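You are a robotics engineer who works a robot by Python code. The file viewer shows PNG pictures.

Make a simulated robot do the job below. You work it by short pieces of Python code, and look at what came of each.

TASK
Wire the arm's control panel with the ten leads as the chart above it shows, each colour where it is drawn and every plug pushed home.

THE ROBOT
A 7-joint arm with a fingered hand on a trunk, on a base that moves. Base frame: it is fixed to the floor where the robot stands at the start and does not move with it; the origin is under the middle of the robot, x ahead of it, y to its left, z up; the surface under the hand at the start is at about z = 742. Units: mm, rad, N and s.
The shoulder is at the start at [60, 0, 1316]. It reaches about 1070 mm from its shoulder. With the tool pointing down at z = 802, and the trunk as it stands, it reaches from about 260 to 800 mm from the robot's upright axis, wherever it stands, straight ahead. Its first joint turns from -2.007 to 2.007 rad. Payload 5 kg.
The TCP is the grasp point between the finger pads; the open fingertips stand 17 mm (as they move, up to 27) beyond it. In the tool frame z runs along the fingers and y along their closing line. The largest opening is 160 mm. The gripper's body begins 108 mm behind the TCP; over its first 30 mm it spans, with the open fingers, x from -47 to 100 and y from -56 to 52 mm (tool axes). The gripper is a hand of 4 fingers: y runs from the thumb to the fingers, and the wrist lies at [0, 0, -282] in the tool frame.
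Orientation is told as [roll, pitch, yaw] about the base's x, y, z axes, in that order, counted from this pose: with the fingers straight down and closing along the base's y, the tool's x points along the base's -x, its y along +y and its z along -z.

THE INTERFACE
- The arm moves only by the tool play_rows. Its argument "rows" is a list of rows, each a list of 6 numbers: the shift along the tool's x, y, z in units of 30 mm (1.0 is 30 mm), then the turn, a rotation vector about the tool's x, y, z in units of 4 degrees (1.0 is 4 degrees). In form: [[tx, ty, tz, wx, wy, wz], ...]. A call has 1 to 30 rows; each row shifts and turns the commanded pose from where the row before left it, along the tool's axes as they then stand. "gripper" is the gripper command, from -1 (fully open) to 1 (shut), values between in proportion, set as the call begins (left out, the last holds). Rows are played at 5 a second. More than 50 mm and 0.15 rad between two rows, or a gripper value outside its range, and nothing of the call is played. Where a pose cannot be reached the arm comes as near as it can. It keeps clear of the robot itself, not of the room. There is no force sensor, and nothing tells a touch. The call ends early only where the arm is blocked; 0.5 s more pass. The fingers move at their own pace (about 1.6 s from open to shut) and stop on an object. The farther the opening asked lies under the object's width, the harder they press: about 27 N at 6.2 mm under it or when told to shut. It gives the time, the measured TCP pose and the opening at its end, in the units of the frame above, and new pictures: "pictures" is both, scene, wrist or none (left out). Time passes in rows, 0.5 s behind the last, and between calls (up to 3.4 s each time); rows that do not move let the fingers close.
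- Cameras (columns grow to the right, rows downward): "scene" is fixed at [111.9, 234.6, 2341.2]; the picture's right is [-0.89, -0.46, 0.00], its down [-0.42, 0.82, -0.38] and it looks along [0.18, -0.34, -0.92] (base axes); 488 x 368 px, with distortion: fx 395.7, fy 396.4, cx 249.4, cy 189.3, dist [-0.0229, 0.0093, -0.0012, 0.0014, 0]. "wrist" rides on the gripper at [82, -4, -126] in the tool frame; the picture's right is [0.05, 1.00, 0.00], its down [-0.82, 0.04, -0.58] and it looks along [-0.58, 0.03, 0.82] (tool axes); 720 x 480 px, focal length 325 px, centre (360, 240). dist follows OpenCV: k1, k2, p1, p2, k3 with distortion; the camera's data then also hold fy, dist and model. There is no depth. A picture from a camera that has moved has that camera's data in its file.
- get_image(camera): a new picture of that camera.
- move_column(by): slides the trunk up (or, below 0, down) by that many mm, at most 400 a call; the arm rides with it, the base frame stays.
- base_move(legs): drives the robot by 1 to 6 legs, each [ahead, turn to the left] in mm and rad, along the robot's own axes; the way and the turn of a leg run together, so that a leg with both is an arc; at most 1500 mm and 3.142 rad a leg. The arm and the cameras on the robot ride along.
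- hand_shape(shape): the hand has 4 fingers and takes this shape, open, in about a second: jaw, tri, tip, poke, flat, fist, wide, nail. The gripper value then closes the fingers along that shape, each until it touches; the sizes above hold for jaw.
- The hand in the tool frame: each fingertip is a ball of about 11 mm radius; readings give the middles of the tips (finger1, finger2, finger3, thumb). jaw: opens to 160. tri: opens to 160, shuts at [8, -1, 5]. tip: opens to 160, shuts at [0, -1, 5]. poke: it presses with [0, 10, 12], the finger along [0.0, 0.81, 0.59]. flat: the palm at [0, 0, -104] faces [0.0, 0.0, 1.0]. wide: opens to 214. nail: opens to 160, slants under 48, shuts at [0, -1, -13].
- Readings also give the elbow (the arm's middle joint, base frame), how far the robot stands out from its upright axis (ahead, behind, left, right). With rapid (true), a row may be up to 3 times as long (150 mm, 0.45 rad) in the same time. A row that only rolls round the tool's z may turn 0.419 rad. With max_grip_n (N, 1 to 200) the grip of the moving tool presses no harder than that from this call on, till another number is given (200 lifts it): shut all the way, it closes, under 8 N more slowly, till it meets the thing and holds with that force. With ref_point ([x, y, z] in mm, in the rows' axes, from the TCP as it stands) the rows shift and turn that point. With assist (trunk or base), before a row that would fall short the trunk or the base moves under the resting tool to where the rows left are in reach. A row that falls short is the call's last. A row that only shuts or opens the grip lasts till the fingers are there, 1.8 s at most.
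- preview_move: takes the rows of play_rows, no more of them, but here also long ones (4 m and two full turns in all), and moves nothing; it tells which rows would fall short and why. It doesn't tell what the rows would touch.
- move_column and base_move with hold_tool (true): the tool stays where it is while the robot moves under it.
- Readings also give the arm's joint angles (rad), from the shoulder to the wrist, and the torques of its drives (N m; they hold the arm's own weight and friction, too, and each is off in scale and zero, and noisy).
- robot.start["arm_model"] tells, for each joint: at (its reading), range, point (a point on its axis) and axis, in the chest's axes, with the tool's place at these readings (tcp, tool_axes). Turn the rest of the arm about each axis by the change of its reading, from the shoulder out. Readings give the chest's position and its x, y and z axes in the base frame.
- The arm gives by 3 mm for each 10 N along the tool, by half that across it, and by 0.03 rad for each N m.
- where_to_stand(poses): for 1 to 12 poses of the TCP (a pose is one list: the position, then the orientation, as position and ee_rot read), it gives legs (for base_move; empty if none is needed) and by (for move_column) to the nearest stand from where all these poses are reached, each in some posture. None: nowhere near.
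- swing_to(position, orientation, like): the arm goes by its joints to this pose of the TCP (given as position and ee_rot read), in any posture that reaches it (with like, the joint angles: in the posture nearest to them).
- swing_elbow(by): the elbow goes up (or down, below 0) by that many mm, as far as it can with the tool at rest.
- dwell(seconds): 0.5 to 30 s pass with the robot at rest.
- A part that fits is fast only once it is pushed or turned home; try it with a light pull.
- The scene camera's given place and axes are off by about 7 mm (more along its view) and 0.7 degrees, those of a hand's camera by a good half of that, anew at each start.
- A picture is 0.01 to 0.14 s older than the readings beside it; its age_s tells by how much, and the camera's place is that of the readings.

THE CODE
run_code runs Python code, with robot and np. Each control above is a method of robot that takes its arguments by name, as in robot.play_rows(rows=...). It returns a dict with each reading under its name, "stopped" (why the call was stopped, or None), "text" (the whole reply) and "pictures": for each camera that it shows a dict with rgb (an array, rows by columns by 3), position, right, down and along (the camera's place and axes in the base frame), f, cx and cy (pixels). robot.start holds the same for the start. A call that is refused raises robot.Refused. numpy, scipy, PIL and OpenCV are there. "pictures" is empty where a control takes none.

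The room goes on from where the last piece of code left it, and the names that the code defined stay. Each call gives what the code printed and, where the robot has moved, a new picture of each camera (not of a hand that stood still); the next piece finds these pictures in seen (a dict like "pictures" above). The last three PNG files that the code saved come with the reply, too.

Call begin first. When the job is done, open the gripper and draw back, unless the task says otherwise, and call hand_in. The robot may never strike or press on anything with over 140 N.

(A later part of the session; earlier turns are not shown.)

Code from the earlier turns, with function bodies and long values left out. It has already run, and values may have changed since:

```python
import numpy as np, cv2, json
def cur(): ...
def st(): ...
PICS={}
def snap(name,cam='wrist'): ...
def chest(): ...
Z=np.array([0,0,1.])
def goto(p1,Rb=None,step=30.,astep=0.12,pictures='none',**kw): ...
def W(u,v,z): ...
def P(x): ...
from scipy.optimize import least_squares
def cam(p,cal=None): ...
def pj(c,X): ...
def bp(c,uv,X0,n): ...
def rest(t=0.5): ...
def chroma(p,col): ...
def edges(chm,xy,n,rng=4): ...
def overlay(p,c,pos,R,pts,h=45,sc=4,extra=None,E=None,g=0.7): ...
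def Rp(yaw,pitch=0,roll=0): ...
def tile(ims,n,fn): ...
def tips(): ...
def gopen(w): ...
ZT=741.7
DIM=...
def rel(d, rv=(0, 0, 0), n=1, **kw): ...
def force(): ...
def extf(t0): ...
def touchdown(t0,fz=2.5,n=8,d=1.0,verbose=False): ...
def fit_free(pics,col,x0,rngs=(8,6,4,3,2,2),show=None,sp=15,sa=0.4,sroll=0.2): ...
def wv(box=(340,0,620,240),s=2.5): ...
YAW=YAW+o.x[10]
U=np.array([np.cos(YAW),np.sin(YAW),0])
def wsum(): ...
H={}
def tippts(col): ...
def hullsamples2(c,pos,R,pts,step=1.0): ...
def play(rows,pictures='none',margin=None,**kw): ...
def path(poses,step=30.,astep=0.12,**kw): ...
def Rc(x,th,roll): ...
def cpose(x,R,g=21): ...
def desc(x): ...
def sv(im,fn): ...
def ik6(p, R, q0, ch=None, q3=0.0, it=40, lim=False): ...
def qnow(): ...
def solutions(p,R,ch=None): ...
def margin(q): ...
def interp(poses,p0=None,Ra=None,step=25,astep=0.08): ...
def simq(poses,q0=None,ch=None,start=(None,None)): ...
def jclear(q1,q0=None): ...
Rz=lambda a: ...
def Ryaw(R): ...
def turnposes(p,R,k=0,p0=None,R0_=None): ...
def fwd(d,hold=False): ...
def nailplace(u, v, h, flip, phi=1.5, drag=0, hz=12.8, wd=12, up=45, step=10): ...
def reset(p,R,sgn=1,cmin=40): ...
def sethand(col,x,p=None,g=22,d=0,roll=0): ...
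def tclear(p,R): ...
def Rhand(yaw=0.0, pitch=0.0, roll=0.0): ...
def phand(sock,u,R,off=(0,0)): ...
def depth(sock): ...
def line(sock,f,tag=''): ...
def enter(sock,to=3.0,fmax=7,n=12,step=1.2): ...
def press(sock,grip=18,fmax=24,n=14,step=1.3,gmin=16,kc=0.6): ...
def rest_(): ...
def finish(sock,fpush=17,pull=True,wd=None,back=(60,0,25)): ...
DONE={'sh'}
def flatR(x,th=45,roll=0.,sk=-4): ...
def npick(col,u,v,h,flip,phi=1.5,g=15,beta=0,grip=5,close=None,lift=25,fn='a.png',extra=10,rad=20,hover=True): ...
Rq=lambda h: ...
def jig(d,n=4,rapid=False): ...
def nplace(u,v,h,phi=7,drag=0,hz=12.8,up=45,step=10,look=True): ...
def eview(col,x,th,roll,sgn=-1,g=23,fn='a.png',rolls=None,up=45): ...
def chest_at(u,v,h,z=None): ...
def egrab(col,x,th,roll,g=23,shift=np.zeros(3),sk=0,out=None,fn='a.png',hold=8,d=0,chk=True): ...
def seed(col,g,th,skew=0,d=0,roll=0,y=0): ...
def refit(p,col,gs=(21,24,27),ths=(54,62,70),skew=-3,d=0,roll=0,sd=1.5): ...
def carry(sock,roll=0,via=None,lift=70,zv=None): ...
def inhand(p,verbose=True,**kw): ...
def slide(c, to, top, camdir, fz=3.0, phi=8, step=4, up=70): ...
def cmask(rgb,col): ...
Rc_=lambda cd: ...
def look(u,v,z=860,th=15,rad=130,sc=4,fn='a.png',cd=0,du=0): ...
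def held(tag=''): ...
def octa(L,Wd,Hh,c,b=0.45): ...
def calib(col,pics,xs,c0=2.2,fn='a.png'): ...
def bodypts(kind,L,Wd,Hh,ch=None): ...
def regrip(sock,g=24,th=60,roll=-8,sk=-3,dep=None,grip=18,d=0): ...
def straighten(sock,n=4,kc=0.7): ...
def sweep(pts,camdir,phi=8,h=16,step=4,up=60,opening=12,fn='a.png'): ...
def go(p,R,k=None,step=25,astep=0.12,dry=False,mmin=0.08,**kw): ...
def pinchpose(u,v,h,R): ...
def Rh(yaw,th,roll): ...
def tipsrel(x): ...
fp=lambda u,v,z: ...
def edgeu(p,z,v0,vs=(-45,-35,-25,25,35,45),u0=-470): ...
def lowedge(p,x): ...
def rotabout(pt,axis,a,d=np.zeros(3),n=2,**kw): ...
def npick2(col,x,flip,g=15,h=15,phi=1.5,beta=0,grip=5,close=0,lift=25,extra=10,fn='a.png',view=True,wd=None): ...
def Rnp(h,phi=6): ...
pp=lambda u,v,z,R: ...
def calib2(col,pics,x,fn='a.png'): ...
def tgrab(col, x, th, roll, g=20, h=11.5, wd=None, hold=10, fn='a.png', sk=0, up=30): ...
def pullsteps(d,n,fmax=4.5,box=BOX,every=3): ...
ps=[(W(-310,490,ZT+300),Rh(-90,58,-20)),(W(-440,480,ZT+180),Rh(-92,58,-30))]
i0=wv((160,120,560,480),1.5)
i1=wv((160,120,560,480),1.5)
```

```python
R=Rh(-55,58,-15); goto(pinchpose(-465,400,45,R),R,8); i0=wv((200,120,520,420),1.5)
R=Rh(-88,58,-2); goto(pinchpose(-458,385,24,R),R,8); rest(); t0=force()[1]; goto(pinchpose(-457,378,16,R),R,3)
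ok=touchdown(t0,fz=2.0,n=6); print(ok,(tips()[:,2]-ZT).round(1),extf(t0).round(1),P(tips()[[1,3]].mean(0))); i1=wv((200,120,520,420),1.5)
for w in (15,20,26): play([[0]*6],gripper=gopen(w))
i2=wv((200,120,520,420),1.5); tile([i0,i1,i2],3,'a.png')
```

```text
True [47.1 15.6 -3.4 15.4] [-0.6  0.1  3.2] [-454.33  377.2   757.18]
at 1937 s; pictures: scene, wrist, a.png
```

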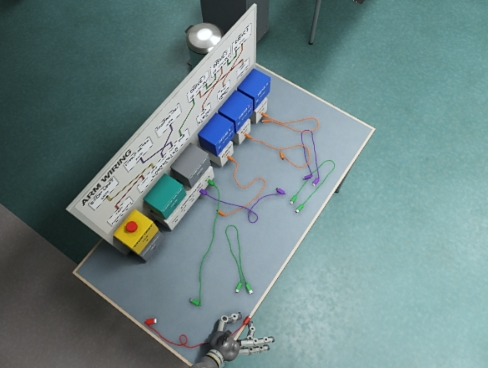

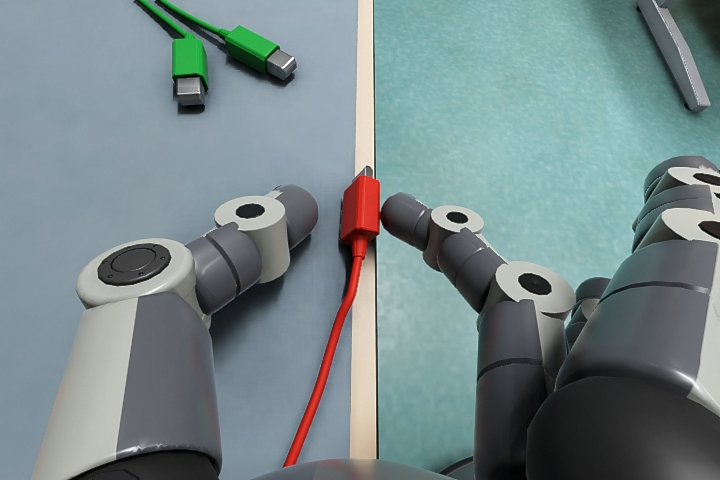

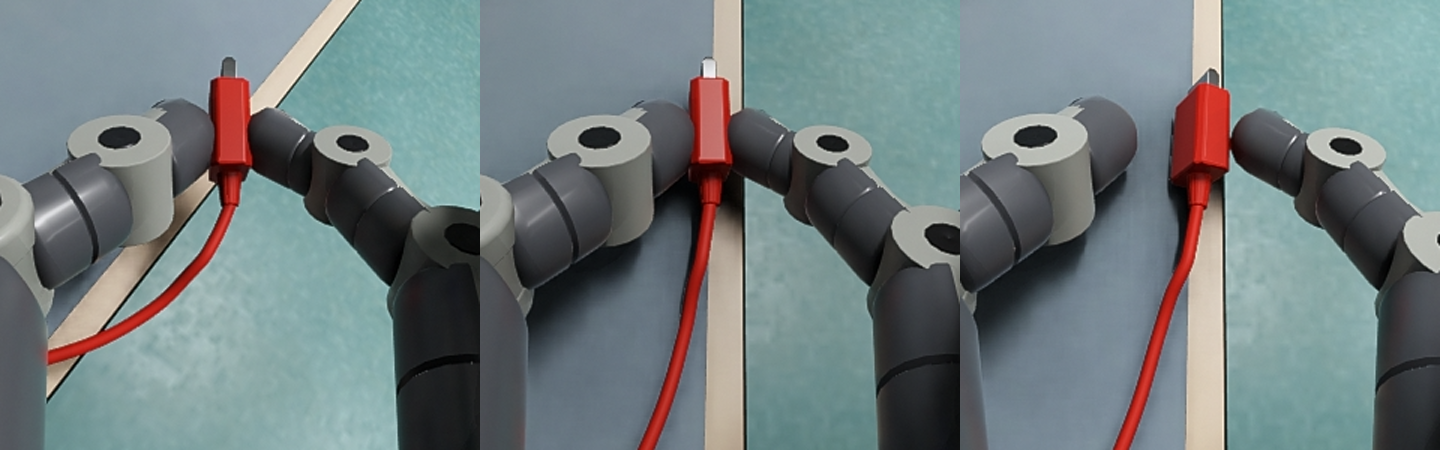

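```python
play([[0]*6]*3,gripper=gopen(11),max_grip_n=3); play([[0]*6]*2,gripper=1,max_grip_n=3); rel(Z*4,n=2); rel(U*8,n=3); rel(-Z*4,n=3); i0=wv((240,120,480,300),2.5)
for w in (15,20,26,32): play([[0]*6],gripper=gopen(w))
i1=wv((240,120,480,300),2.5); play([[0]*6]*2,gripper=gopen(44)); i2=wv((240,120,480,300),2.5); tile([i0,i1,i2],3,'a.png')
```

```text
at 1946 s; pictures: scene, wrist, a.png
```

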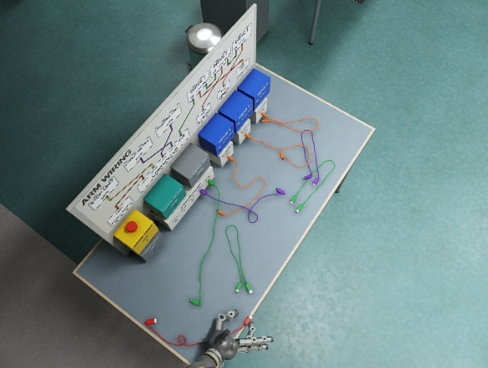

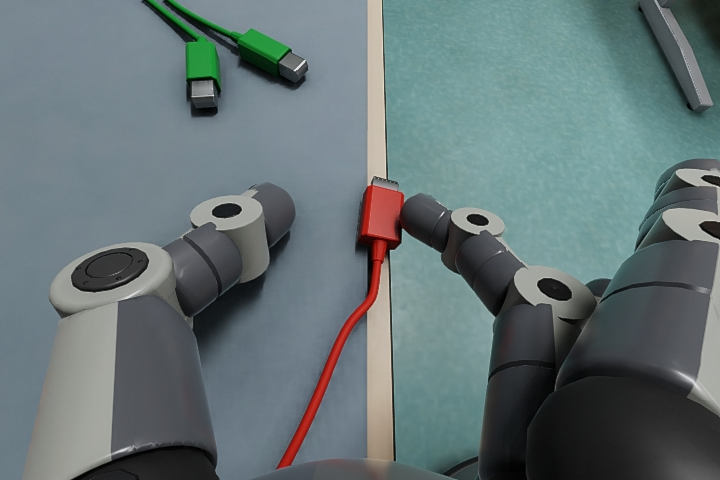

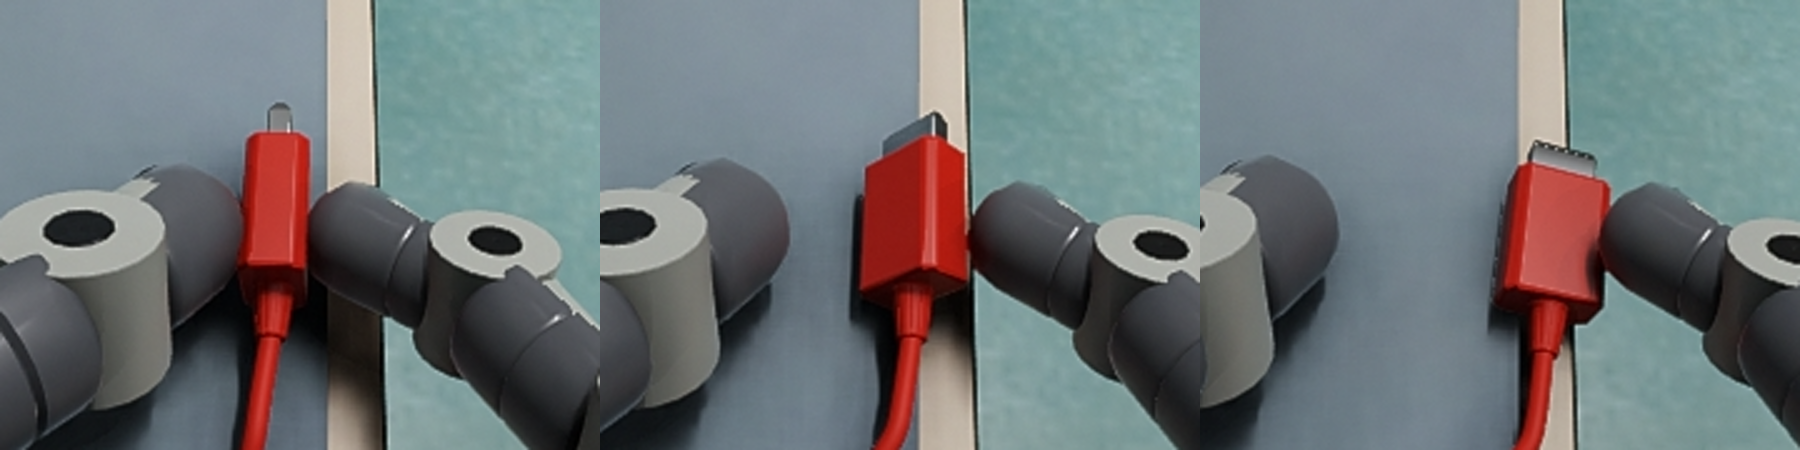

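```python
pa=snap('pa'); c=cam(pa); e=bp(c,(385,190),W(0,0,ZT+15),Z); print(P(e))
res=[]
for rl in (5,20,35):
    x=np.array([e[0],e[1],ZT+9,YAW+np.radians(-93),0,np.radians(rl)])
    res.append(fit_free([pa],'red',x,rngs=(6,4,3,2,2),sp=3,sa=0.1,sroll=0.2,show='a.png' if rl==20 else None))
xr=res[1]; print(tipsrel(xr)); print(edgeu(pa,ZT+3,P(xr[:3])[1]+14))
```

```text
[-464.92  362.92  756.7 ]
plug red P [-466.69  356.37  743.18] yaw -96.4 pitch,roll [2.9 6.4] n 96 med 0.25 sd [0.14 0.32 0.45] [0.43 2.56 1.57]
plug red P [-466.22  357.69  746.77] yaw -94.8 pitch,roll [12.7  26.95] n 92 med 0.26 sd [0.22 0.46 0.96] [0.39 1.71 2.  ]
plug red P [-466.68  356.39  743.19] yaw -96.4 pitch,roll [2.8  6.47] n 95 med 0.25 sd [0.14 0.32 0.45] [0.42 2.51 1.57]
(array([[-15.3,  -7.1,  22. ],
       [-22.3,  55.6, -11.9]]), [array([-480.9,  377.5,  759.4]), array([-409.4,  378. ,  756.1])])
[-468.  -467.9 -467.8 -467.7 -467.8 -467.9]
at 1946 s; pictures: a.png
```

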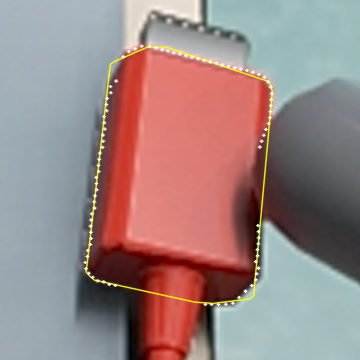

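```python
i0=wv((300,140,460,280),4); rel(-U*4+Z*1,n=3); rest(); i1=wv((300,140,460,280),4); pb=snap('pb'); tile([i0,i1],2,'a.png')
x=np.array([*W(-465,358,ZT+6),YAW+np.radians(-96),0,np.radians(5)])
xr=fit_free([pb],'red',x,rngs=(6,4,3,2,2),sp=3,sa=0.03,sroll=0.1,show='b.png'); print(tipsrel(xr)); print(edgeu(pb,xr[2]-6,P(xr[:3])[1]+14))
```

```text
plug red P [-466.38  357.7   741.79] yaw -96.7 pitch,roll [2.05 5.59] n 103 med 0.25 sd [0.15 0.34 0.45] [0.43 2.91 1.57]
(array([[-17.8, -15.5,  19.2],
       [-26.2,  49.7,  10.1]]), [array([-481.4,  378. ,  758.8]), array([-415.1,  378.6,  755.7])])
[-469.1 -469.  -460.5 -468.9 -468.9 -469. ]
at 1948 s; pictures: scene, wrist, a.png, b.png
```

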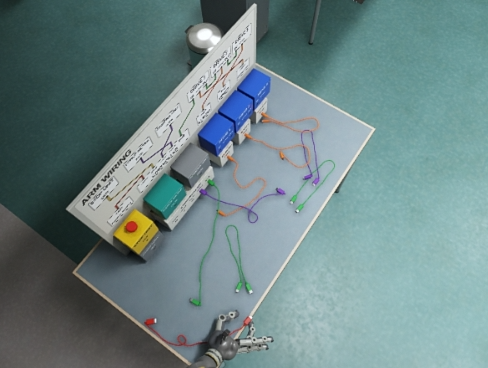

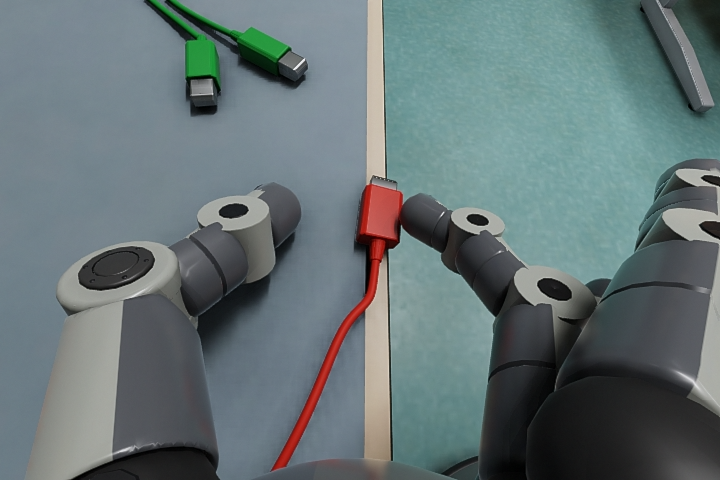

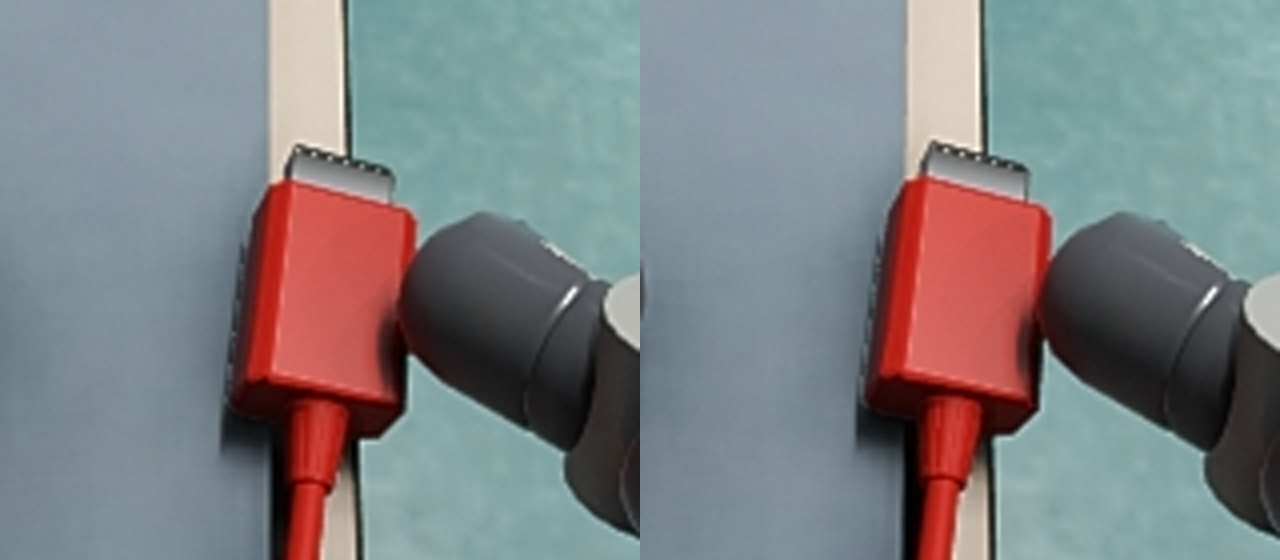

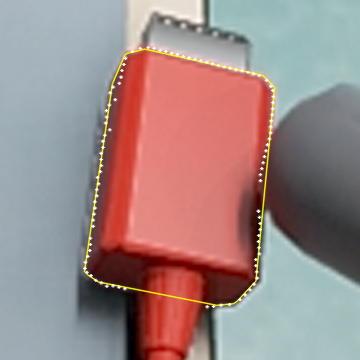

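```python
rel(Z*8-U*2,n=3); rest(); i1=wv((300,140,460,280),4); rel(Z*14,n=2); rest(); v0=snap('v0'); i2=wv((300,140,460,280),4); tile([i1,i2],2,'a.png')
x0=np.array([*W(-465,359,ZT+8),YAW+np.radians(-96),0,0]); vs=[v0]
for rl in (25,45):
    R=Rc(x0,58,rl); goto(cpose(x0,R,23)+Rp(x0[3],0,np.radians(rl))[:,2]*25+Z*8,R,12); rest(); vs.append(snap('cv%d'%len(vs)))
x0[5]=0.3; xr=fit_free(vs,'red',x0,rngs=(8,6,4,3,2,2),show='b.png'); st()
```

```text
plug red P [-465.59  358.69  745.63] yaw -95.4 pitch,roll [-2.07  9.32] n 258 med 0.24 sd [0.09 0.09 0.17] [0.36 0.6  0.9 ]
pos [161.6, 167.8, 778.4] rot [-1.025, 0.643, 0.488] open 43.2 q [-1.126, 1.145, -0.138, 2.108, 1.094, -1.339, 2.981] t 1954.7
at 1955 s; pictures: scene, wrist, a.png, b.png
```

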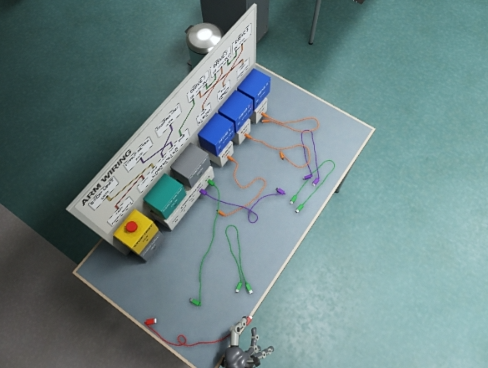

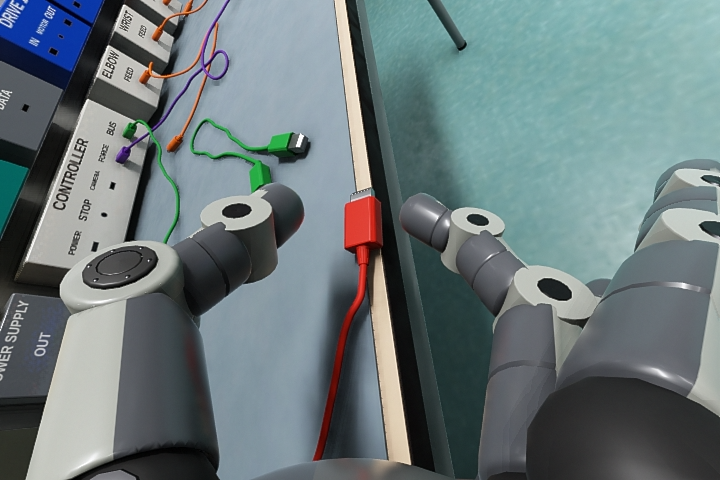

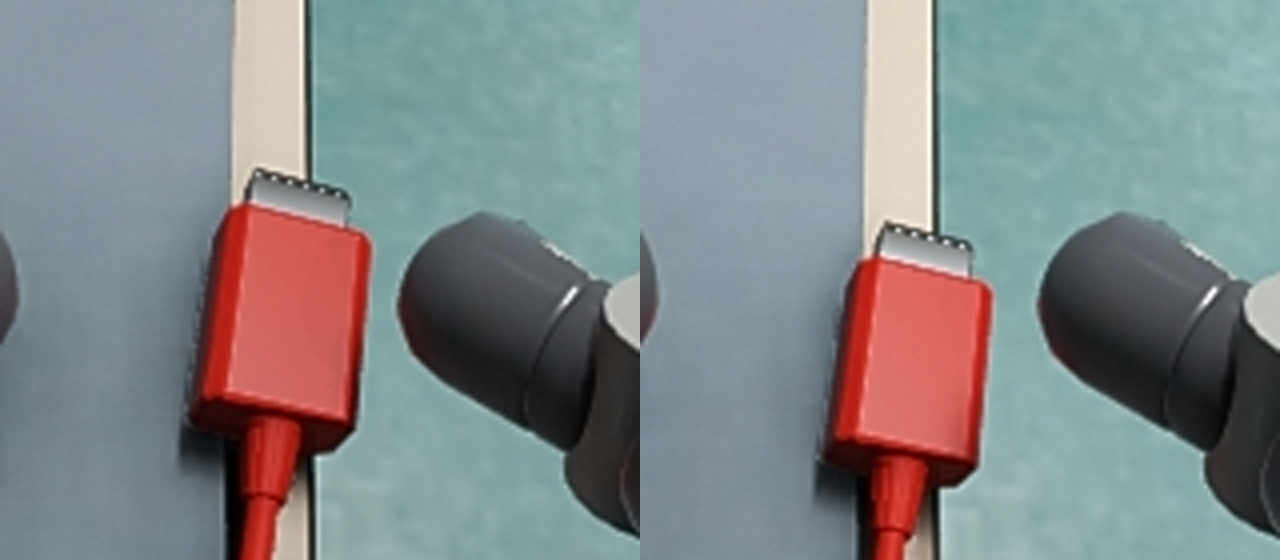

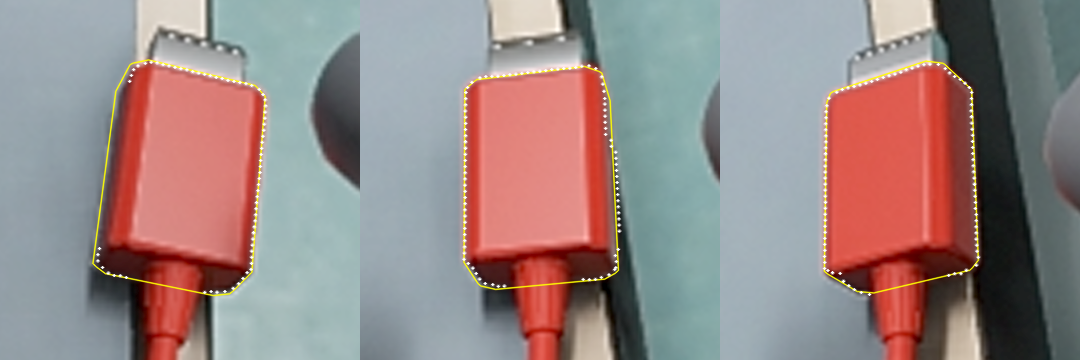

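```python
def calib3(col,sets,fn='a.png',so=0.5):
    d=DIM[col]; flat=[(k,p) for k,(ps,x) in enumerate(sets) for p in ps]; n=len(flat); m=len(sets)
    par=np.r_[d[1],d[2],d[3],2.0,np.concatenate([x for _,x in sets]),np.zeros(3*n)]
    def mod(par,i):
        x=par[4+6*flat[i][0]:10+6*flat[i][0]]; return x[:3]+par[4+6*m+3*i:7+6*m+3*i],Rp(*x[3:6]),octa(*par[:4])
    for rng in (4,3,2,2,2):
        D=[]
        for i,(k,p) in enumerate(flat):
            pos,R,pts=mod(par,i); c=cam(p); a,b,t,nn,xy=hullsamples2(c,pos,R,pts); e,ok=edges(chroma(p,col),xy,nn,rng); X=pts[a]*(1-t)+pts[b]*t
            ok&=~((X[:,0]<-25)&(np.abs(X[:,1])<4.5)); D.append((c,a[ok],b[ok],t[ok],nn[ok],e[ok]))
        def res(par):
            r=[]
            for i,(c,a,b,t,nn,e) in enumerate(D):
                pos,R,pts=mod(par,i); q=pj(c,pos+pts@R.T); r.append((((q[a]*(1-t)+q[b]*t-e)*nn).sum(1)-.15)/0.4)
            r=np.concatenate(r); r=np.sign(r)*np.sqrt(np.log1p(r**2))*.4
            return np.r_[r,par[4+6*m:]/so,(par[3]-2)/.2]
        o=least_squares(res,par,x_scale='jac'); par=o.x
    print(col,'L,W,H,c',par[:4].round(2),[(P(par[4+6*k:7+6*k]).round(1),np.degrees(par[8+6*k:10+6*k]).round(1)) for k in range(m)],par[4+6*m:].round(1))
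    tile([overlay(p,cam(p),*mod(par,i),E=D[i][5],extra=[mod(par,i)[0]+tippts(col)@mod(par,i)[1].T],sc=5) for i,(k,p) in enumerate(flat)],3,fn); return par
par=calib3('red',[(vs,xr)])
xo=np.array([*W(-461.9,412.4,749.4),YAW+np.radians(89.8),0,np.radians(-72)])
par2=calib3('red',[([PICS['a1'],PICS['a2'],PICS['a0']],xo)],fn='b.png')
```

```text
red L,W,H,c [27.31 19.43 12.94  1.95] [(array([-465.9,  359.3,  746.2]), array([-1.2,  8.4]))] [-0.  -0.1 -0.2 -0.  -0.1  0.2  0.1  0.2 -0. ]
red L,W,H,c [27.81 19.84 11.54  2.  ] [(array([-461.9,  412.2,  749.7]), array([ -0.3, -68.1]))] [ 0.1 -0.9 -0.1  0.   0.7  0.2 -0.1  0.2 -0.1]
at 1955 s; pictures: a.png, b.png
```

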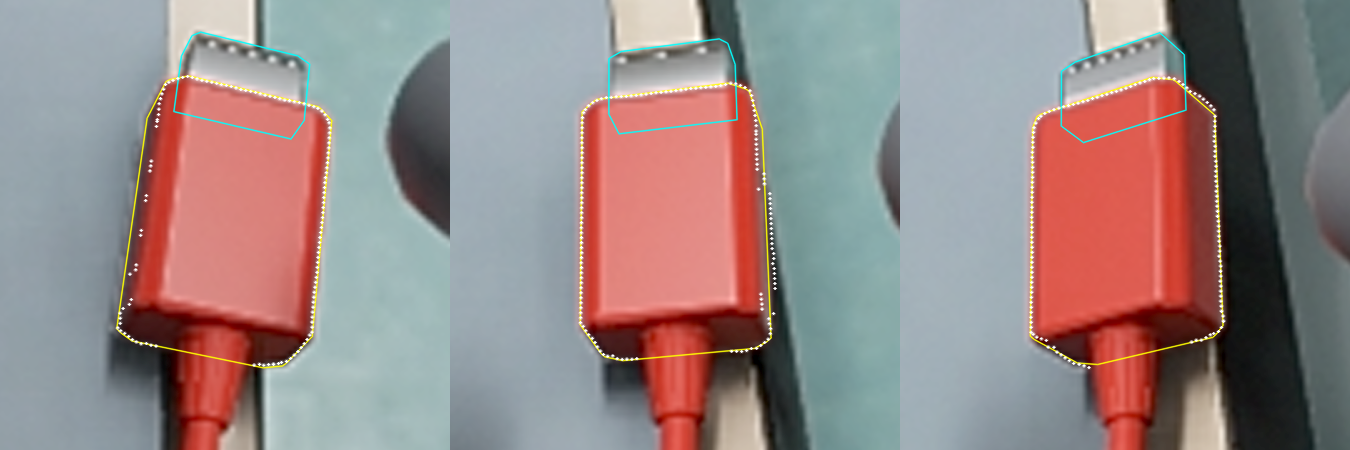

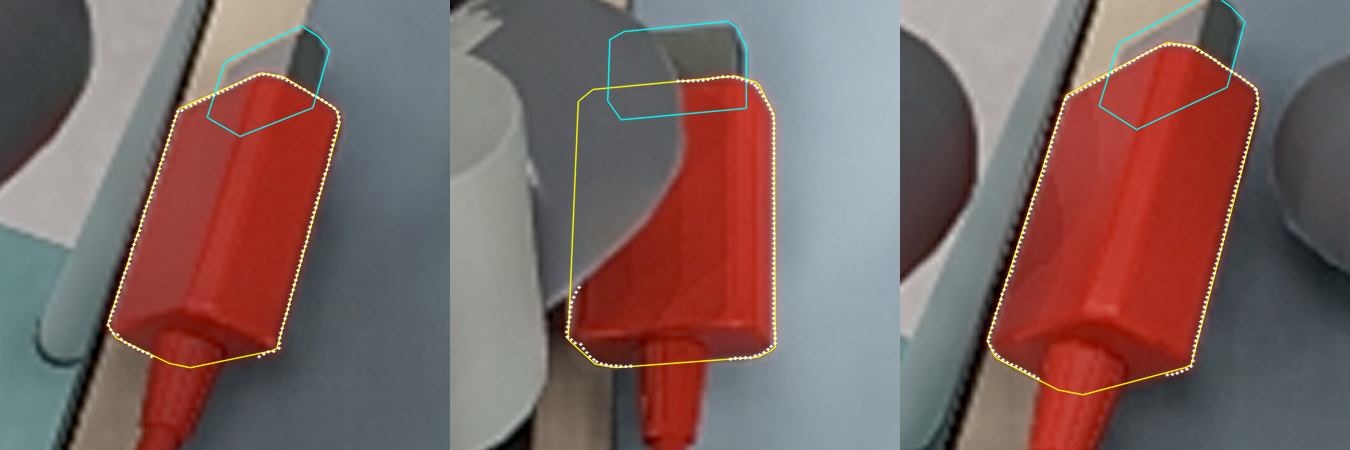

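```python
xr=par[4:10].copy(); xr[4]=0; xr[5]=np.radians(9)
play([[0]*6]*2,gripper=gopen(32),max_grip_n=3)
egrab('red',xr,58,14,g=24,shift=Z*1.5,sk=-3); print(np.degrees(np.arcsin((cur()[1]@H['hR'])[2,1])))
```

```text
table clearance [35. 59.  9. 51. 89. 63. 46. 28. 13. 35.]
tips [ 15.    0.8 -34.7  13.8] [ 0.5 -1.   0.4]
14.6 [[29.9, 117.7, -8.1], [-0.4, 18.9, 6.2], [-31.0, 116.2, -7.4], [0.5, -21.2, 4.3]] [ 3.4 -0.8  5.8]
13.8 [[30.3, 107.2, -3.4], [0.3, 20.0, 6.8], [-30.7, 109.2, -3.3], [-0.2, -20.4, 4.7]]
   in hand: g 24.6 d 2.2 th 58.6 skew -1.0 y -0.1 [163, 93, -0.4, 0.07]
7.455113803052878
at 1967 s; pictures: scene, wrist, a.png
```

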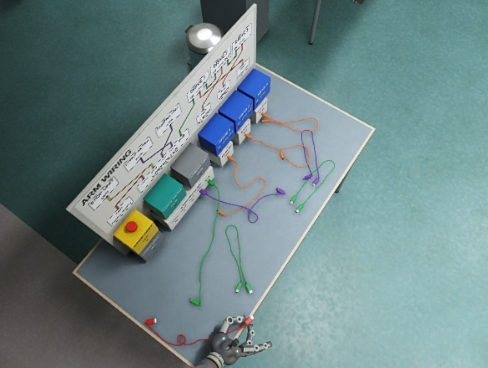

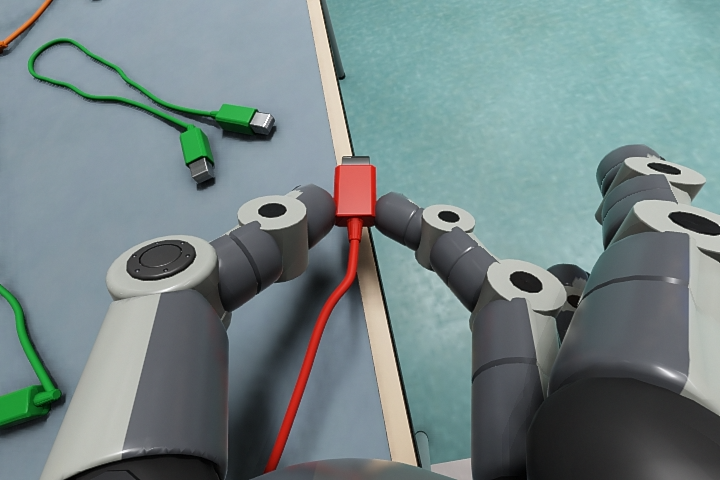

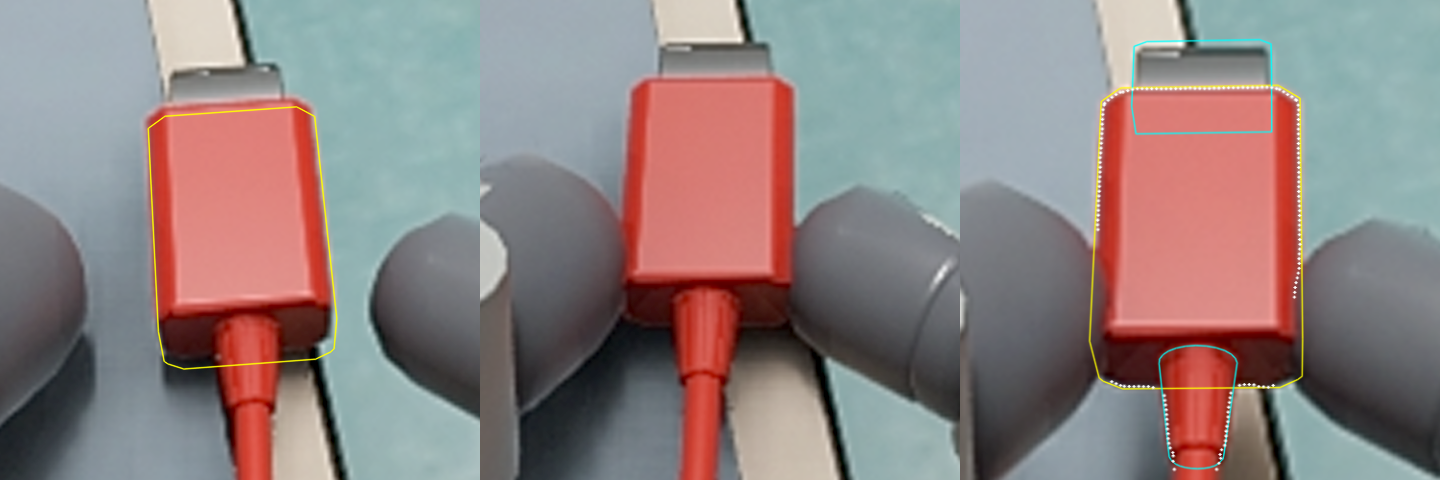

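```python
rel(Z*100+U*10,n=5); go(W(-330,400,ZT+270),Rhand(yaw=-60),step=15,astep=0.08); go(W(-200,400,ZT+260),Rhand(yaw=-25),step=15,astep=0.08)
fwd(340,hold=True); held(); st()
im=carry('psu',roll=0,lift=0,zv=900); sv(im,'a.png')
```

```text
base [-852.82  555.93] -90.0 None []
 opening 14.2 z 1001
pos [444.2, 139.6, 1000.6] rot [-0.158, 1.014, 2.415] open 14.2 q [-1.333, 0.524, 0.251, 2.166, 0.876, -0.785, 1.417] t 1981.0
   in hand: g 24.5 d 1.9 th 55.6 skew -1.0 y -0.2 [169, 95, -0.48, 0.14]
pos [574.7, 82.8, 793.8] rot [-0.114, 0.97, 2.893] open 14.6 q [-1.084, 1.18, 0.312, 1.534, -0.182, -0.532, 1.613] t 1989.2
tip [-22.77  -1.4    1.2 ] roll,up,left [ 0.8 -0.2 -0.1] idle -36.1 k 24 | g 24.4 d 1.7 th 55.9 skew -1.2 y -0.3 [167, 95, -0.41, 0.1]
tip [-5.26  0.54  0.04] roll,up,left [ 1.2 -0.7 -0.1] idle -18.5 k 22 | g 24.3 d 1.4 th 56.4 skew -1.2 y -0.3 [169, 95, -0.36, 0.11]
tip [-5.61  0.01 -0.33] roll,up,left [ 1.3 -0.6 -0.1] idle -19.0 k 22 | g 24.3 d 1.5 th 56.4 skew -1.2 y -0.3 [168, 95, -0.36, 0.1]
tip [-4.18  0.37  0.14] roll,up,left [0.2 0.1 0. ] idle -17.7 k 22 | g 24.3 d 1.5 th 56.5 skew -1.2 y -0.3 [167, 95, -0.36, 0.09]
tip [-4.23 -0.06  0.3 ] roll,up,left [ 0.2  0.6 -0. ] idle -17.8 k 23 | g 24.3 d 1.6 th 56.1 skew -1.3 y -0.3 [169, 95, -0.37, 0.11]
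at 1991 s; pictures: scene, wrist, a.png
```

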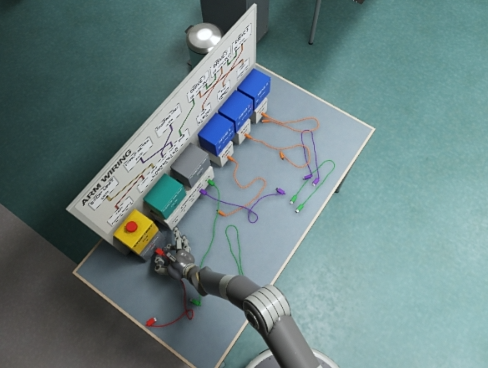

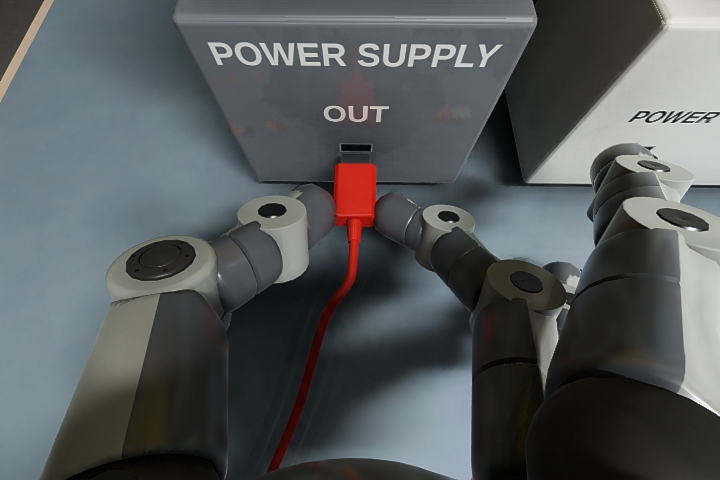

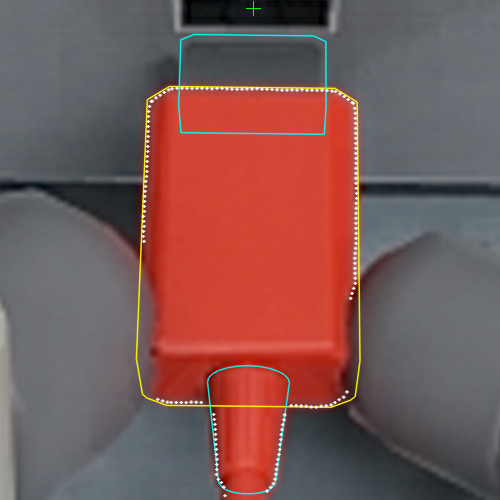

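```python
enter('psu')
```

```text
dep -2.9 e [-2.9 -0.6  0.1] ang [ 0.1  0.8 -0.1] idle -17 F [-1.4 -0.3  1.1] | g 24.3 d 1.5 th 56.0 skew -1.2 y -0.3 [166,  0.1
 dep -1.4 e [-1.3  0.1 -0.2] ang [ 0.1  0.2 -0.1] idle -15 F [ 0.6 -0.3 -0.6] | g 24.3 d 1.5 th 56.4 skew -1.2 y -0.3 [167,  0.09
 dep 0.1 e [-0.6  0.1  1.5] ang [-0.1  2.7 -0.2] idle -14 F [-2.3 -0.1  1.1] | g 24.3 d 1.4 th 53.9 skew -1.1 y -0.3 [172,  0.1
 dep 0.8 e [0.2 0.1 1.3] ang [-0.1  2.9  0.1] idle -13 F [-3.1 -0.2  1.5] | g 24.2 d 1.4 th 53.7 skew -1.5 y -0.3 [171,  0.09
 dep 1.5 e [ 1.1 -0.   1.2] ang [-0.1  3.9 -0.4] idle -12 F [-4.5  0.3  1.6] | g 23.9 d 1.2 th 52.7 skew -1.0 y -0.3 [172,  0.1
 dep 2.1 e [ 1.7 -0.   1. ] ang [ 0.3  2.3 -0.5] idle -8 F [-5.3  0.1  1.5] | g 23.8 d 1.0 th 54.2 skew -0.9 y -0.2 [161,  0.09
 dep 2.1 e [ 1.8 -0.   1. ] ang [ 0.1  3.7 -0.1] idle -6 F [-4.1 -0.8 -0. ] | g 23.7 d 1.1 th 52.9 skew -1.4 y -0.3 [163,  0.11
 dep 2.1 e [ 2.  -0.1  0.6] ang [ 0.1  3.  -0.4] idle -7 F [-6.6  0.2  0.6] | g 23.6 d 0.9 th 53.6 skew -1.1 y -0.2 [162,  0.08
 dep 2.9 e [ 2.5 -0.1  1.2] ang [ 0.  4. -0.] idle -6 F [-5.4 -0.8 -0.9] | g 23.4 d 1.0 th 52.5 skew -1.5 y -0.3 [163,  0.11
 dep 3.4 e [ 3.2 -0.2  1. ] ang [ 0.5  4.  -0.4] idle -5 F [-9.8  0.1  1.7] | g 23.3 d 1.1 th 52.4 skew -1.1 y -0.3 [160,  0.1
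at 1997 s; pictures: scene, wrist, a.png
```

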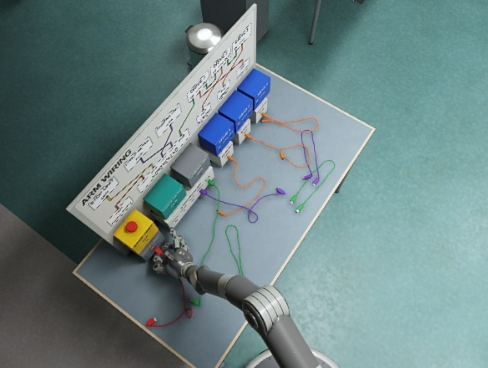

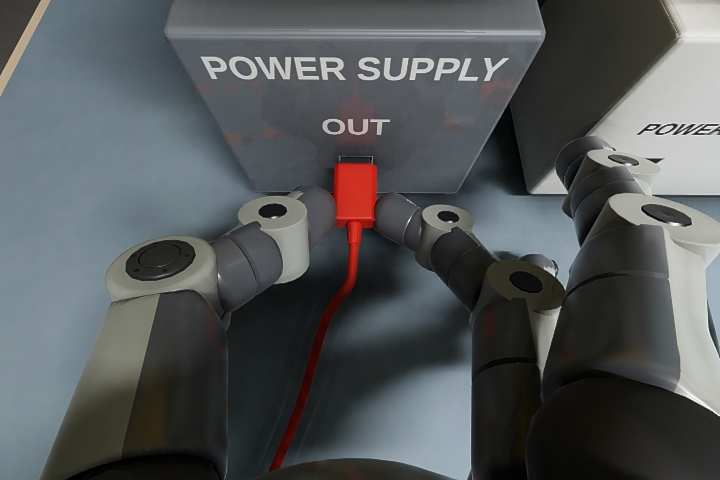

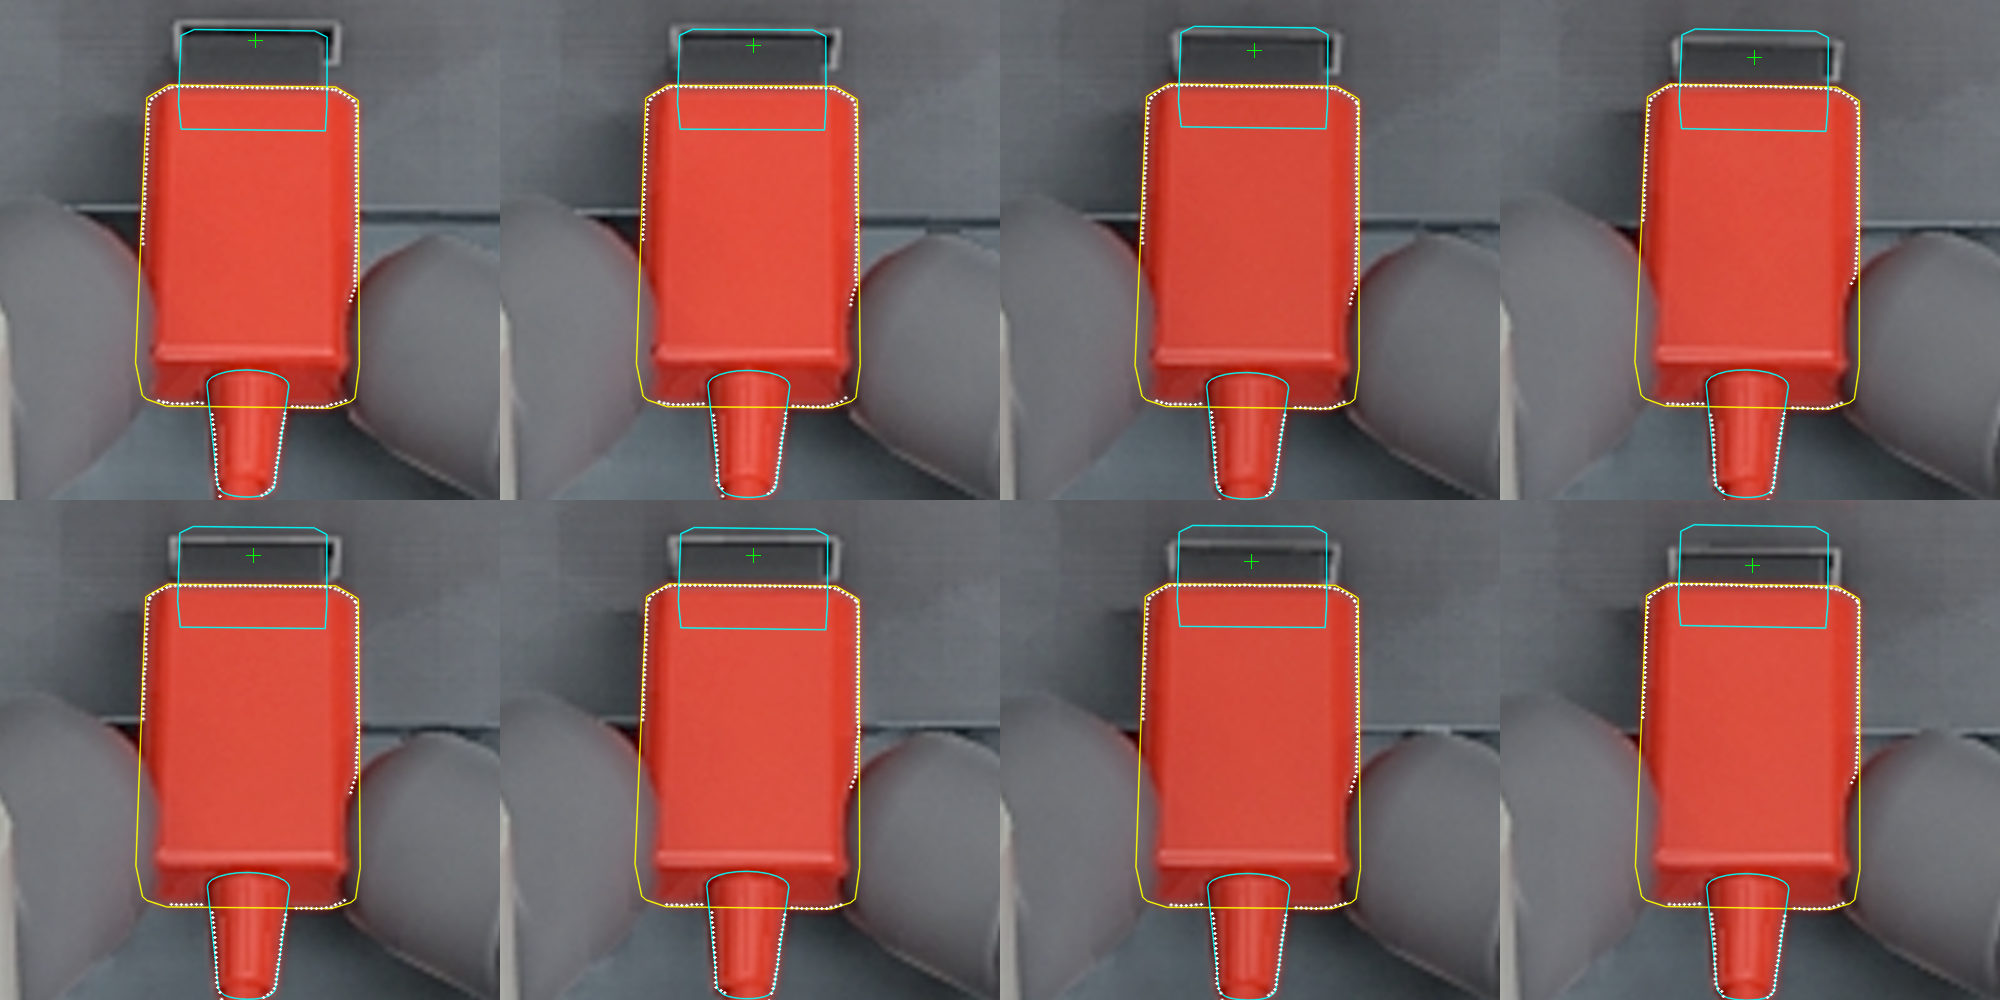

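```python
straighten('psu'); press('psu',gmin=17)
```

```text
str dep 3.7 e [ 3.4 -0.2  1.1] ang [-0.1  3.8 -0.4] idle -5 F [-9.5  0.1  0.9] | g 23.2 d 1.2 th 52.6 skew -1.1 y -0.3 [162,  0.09
str dep 4.1 e [ 3.6 -0.2  1.1] ang [ 0.4  2.7 -0.2] idle -4 F [-8.5  0.1  0.1] | g 23.2 d 1.3 th 53.7 skew -1.2 y -0.3 [159,  0.1
str dep 4.3 e [ 3.7 -0.2  1.1] ang [0.3 1.1 0.1] idle -4 F [-9.6  0.4  1.8] | g 23.3 d 1.4 th 55.4 skew -1.4 y -0.3 [160,  0.1
grip dep 4.6 e [ 3.6 -0.2  1.4] ang [ 0.9 -0.2 -0.4] idle -5 F [-7.   0.3  0.4] | g 23.5 d 1.3 th 56.7 skew -0.9 y -0.6 [154,  0.1
 dep 4.6 e [ 3.7 -0.2  1.3] ang [ 1.1 -0.2 -0.2] idle -5 F [-8.1 -0.5 -0.8] | g 23.5 d 1.4 th 56.7 skew -1.1 y -0.6 [153,  0.1
 dep 4.6 e [ 3.9 -0.2  1.1] ang [0.7 0.  0. ] idle -4 F [-8.2  0.2 -1.3] | g 23.4 d 1.5 th 56.4 skew -1.4 y -0.5 [154,  0.06
 dep 7.2 e [ 6.6 -0.4  0.9] ang [ 0.8 -0.4  0.2] idle -2 F [-10.    0.1   1. ] | g 23.5 d 1.5 th 56.9 skew -1.5 y -0.5 [154,  0.06
 dep 8.5 e [ 7.9 -0.5  0.7] ang [ 0.7 -0.8  0.2] idle -0 F [-9.   0.2  0.3] | g 23.5 d 1.5 th 57.2 skew -1.5 y -0.5 [153,  0.07
at 2001 s; pictures: scene, wrist, b.png
```

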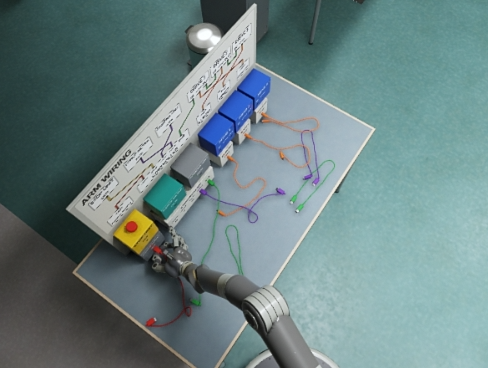

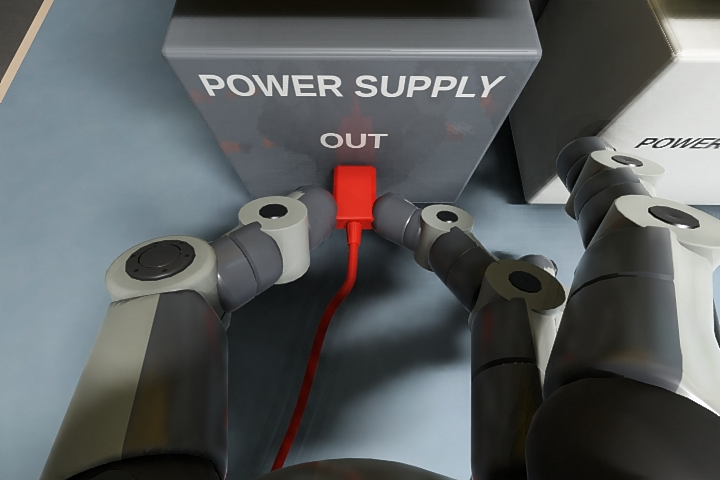

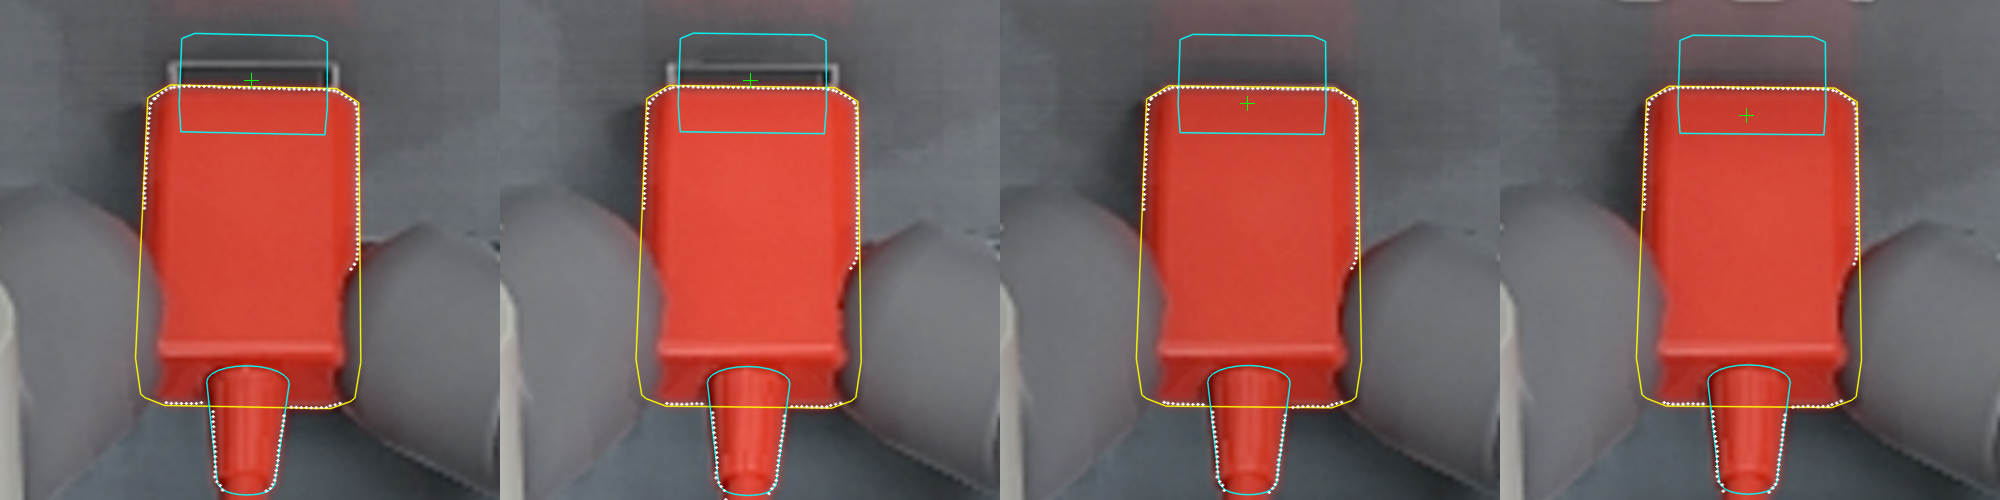

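```python
finish('psu',fpush=15); DONE.add('psu'); sv(wv((200,60,520,300),3),'a.png')
```

```text
push dep 9.1 e [ 8.5 -0.5  0.8] ang [ 0.5 -0.5  0.1] idle 0 F [-12.   -0.3   1.4] | g 23.5 d 1.5 th 56.9 skew -1.4 y -0.4 [154,  0.06
push dep 9.1 e [ 8.5 -0.5  0.8] ang [ 0.6 -0.3  0.1] idle 0 F [-11.3   0.5  -0.8] | g 23.3 d 1.5 th 56.6 skew -1.4 y -0.4 [153,  0.08
push dep 9.2 e [ 8.5 -0.5  0.9] ang [ 0.8 -0.3  0.1] idle 0 F [-16.1   0.5   2.5] | g 23.3 d 1.5 th 56.6 skew -1.5 y -0.4 [153,  0.09
ease dep 9.2 e [ 8.4 -0.4  1.2] ang [ 1.3 -0.4  0.2] idle -0 F [-1.3 -0.4 -1.7] | g 23.7 d 1.4 th 56.9 skew -1.4 y -0.4 [155,  0.12
pull dep 9.2 e [ 8.4 -0.4  1.1] ang [ 1.3 -1.   0. ] idle -0 F [ 2.7 -0.9 -3.3] | g 23.9 d 1.5 th 57.6 skew -1.3 y -0.6 [151,  0.12
pull dep 9.2 e [ 8.4 -0.5  1. ] ang [ 0.6 -1.4 -0.1] idle -1 F [ 2.8 -1.4 -0.9] | g 23.9 d 1.4 th 58.1 skew -1.1 y -0.6 [151,  0.1
pull dep 9.1 e [ 8.2 -0.5  1.2] ang [ 0.2 -1.5 -0.3] idle -1 F [ 4.9 -0.8 -1.2] | g 24.0 d 1.5 th 58.2 skew -0.8 y -0.7 [152,  0.1
re dep 9.0 e [ 8.2 -0.5  1. ] ang [ 0.3 -1.2 -0.8] idle 0 F [ 0.8 -0.3 -2.9] | g 23.6 d 1.6 th 57.7 skew -0.4 y -0.9 [152,  0.1
re dep 9.0 e [ 8.3 -0.5  0.8] ang [-0.1 -1.6 -0.7] idle 1 F [-6.5  0.3 -1.1] | g 23.1 d 1.6 th 58.0 skew -0.5 y -0.8 [151,  0.12
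ease dep 9.1 e [ 8.2 -0.6  0.9] ang [ 0.1 -2.1 -0.7] idle 1 F [ 0.4 -0.5 -3. ] | g 23.5 d 1.6 th 58.6 skew -0.5 y -0.6 [151,  0.1
home depth 9.2 under pull 9.13078398118191
at 2011 s; pictures: scene, wrist, a.png
```

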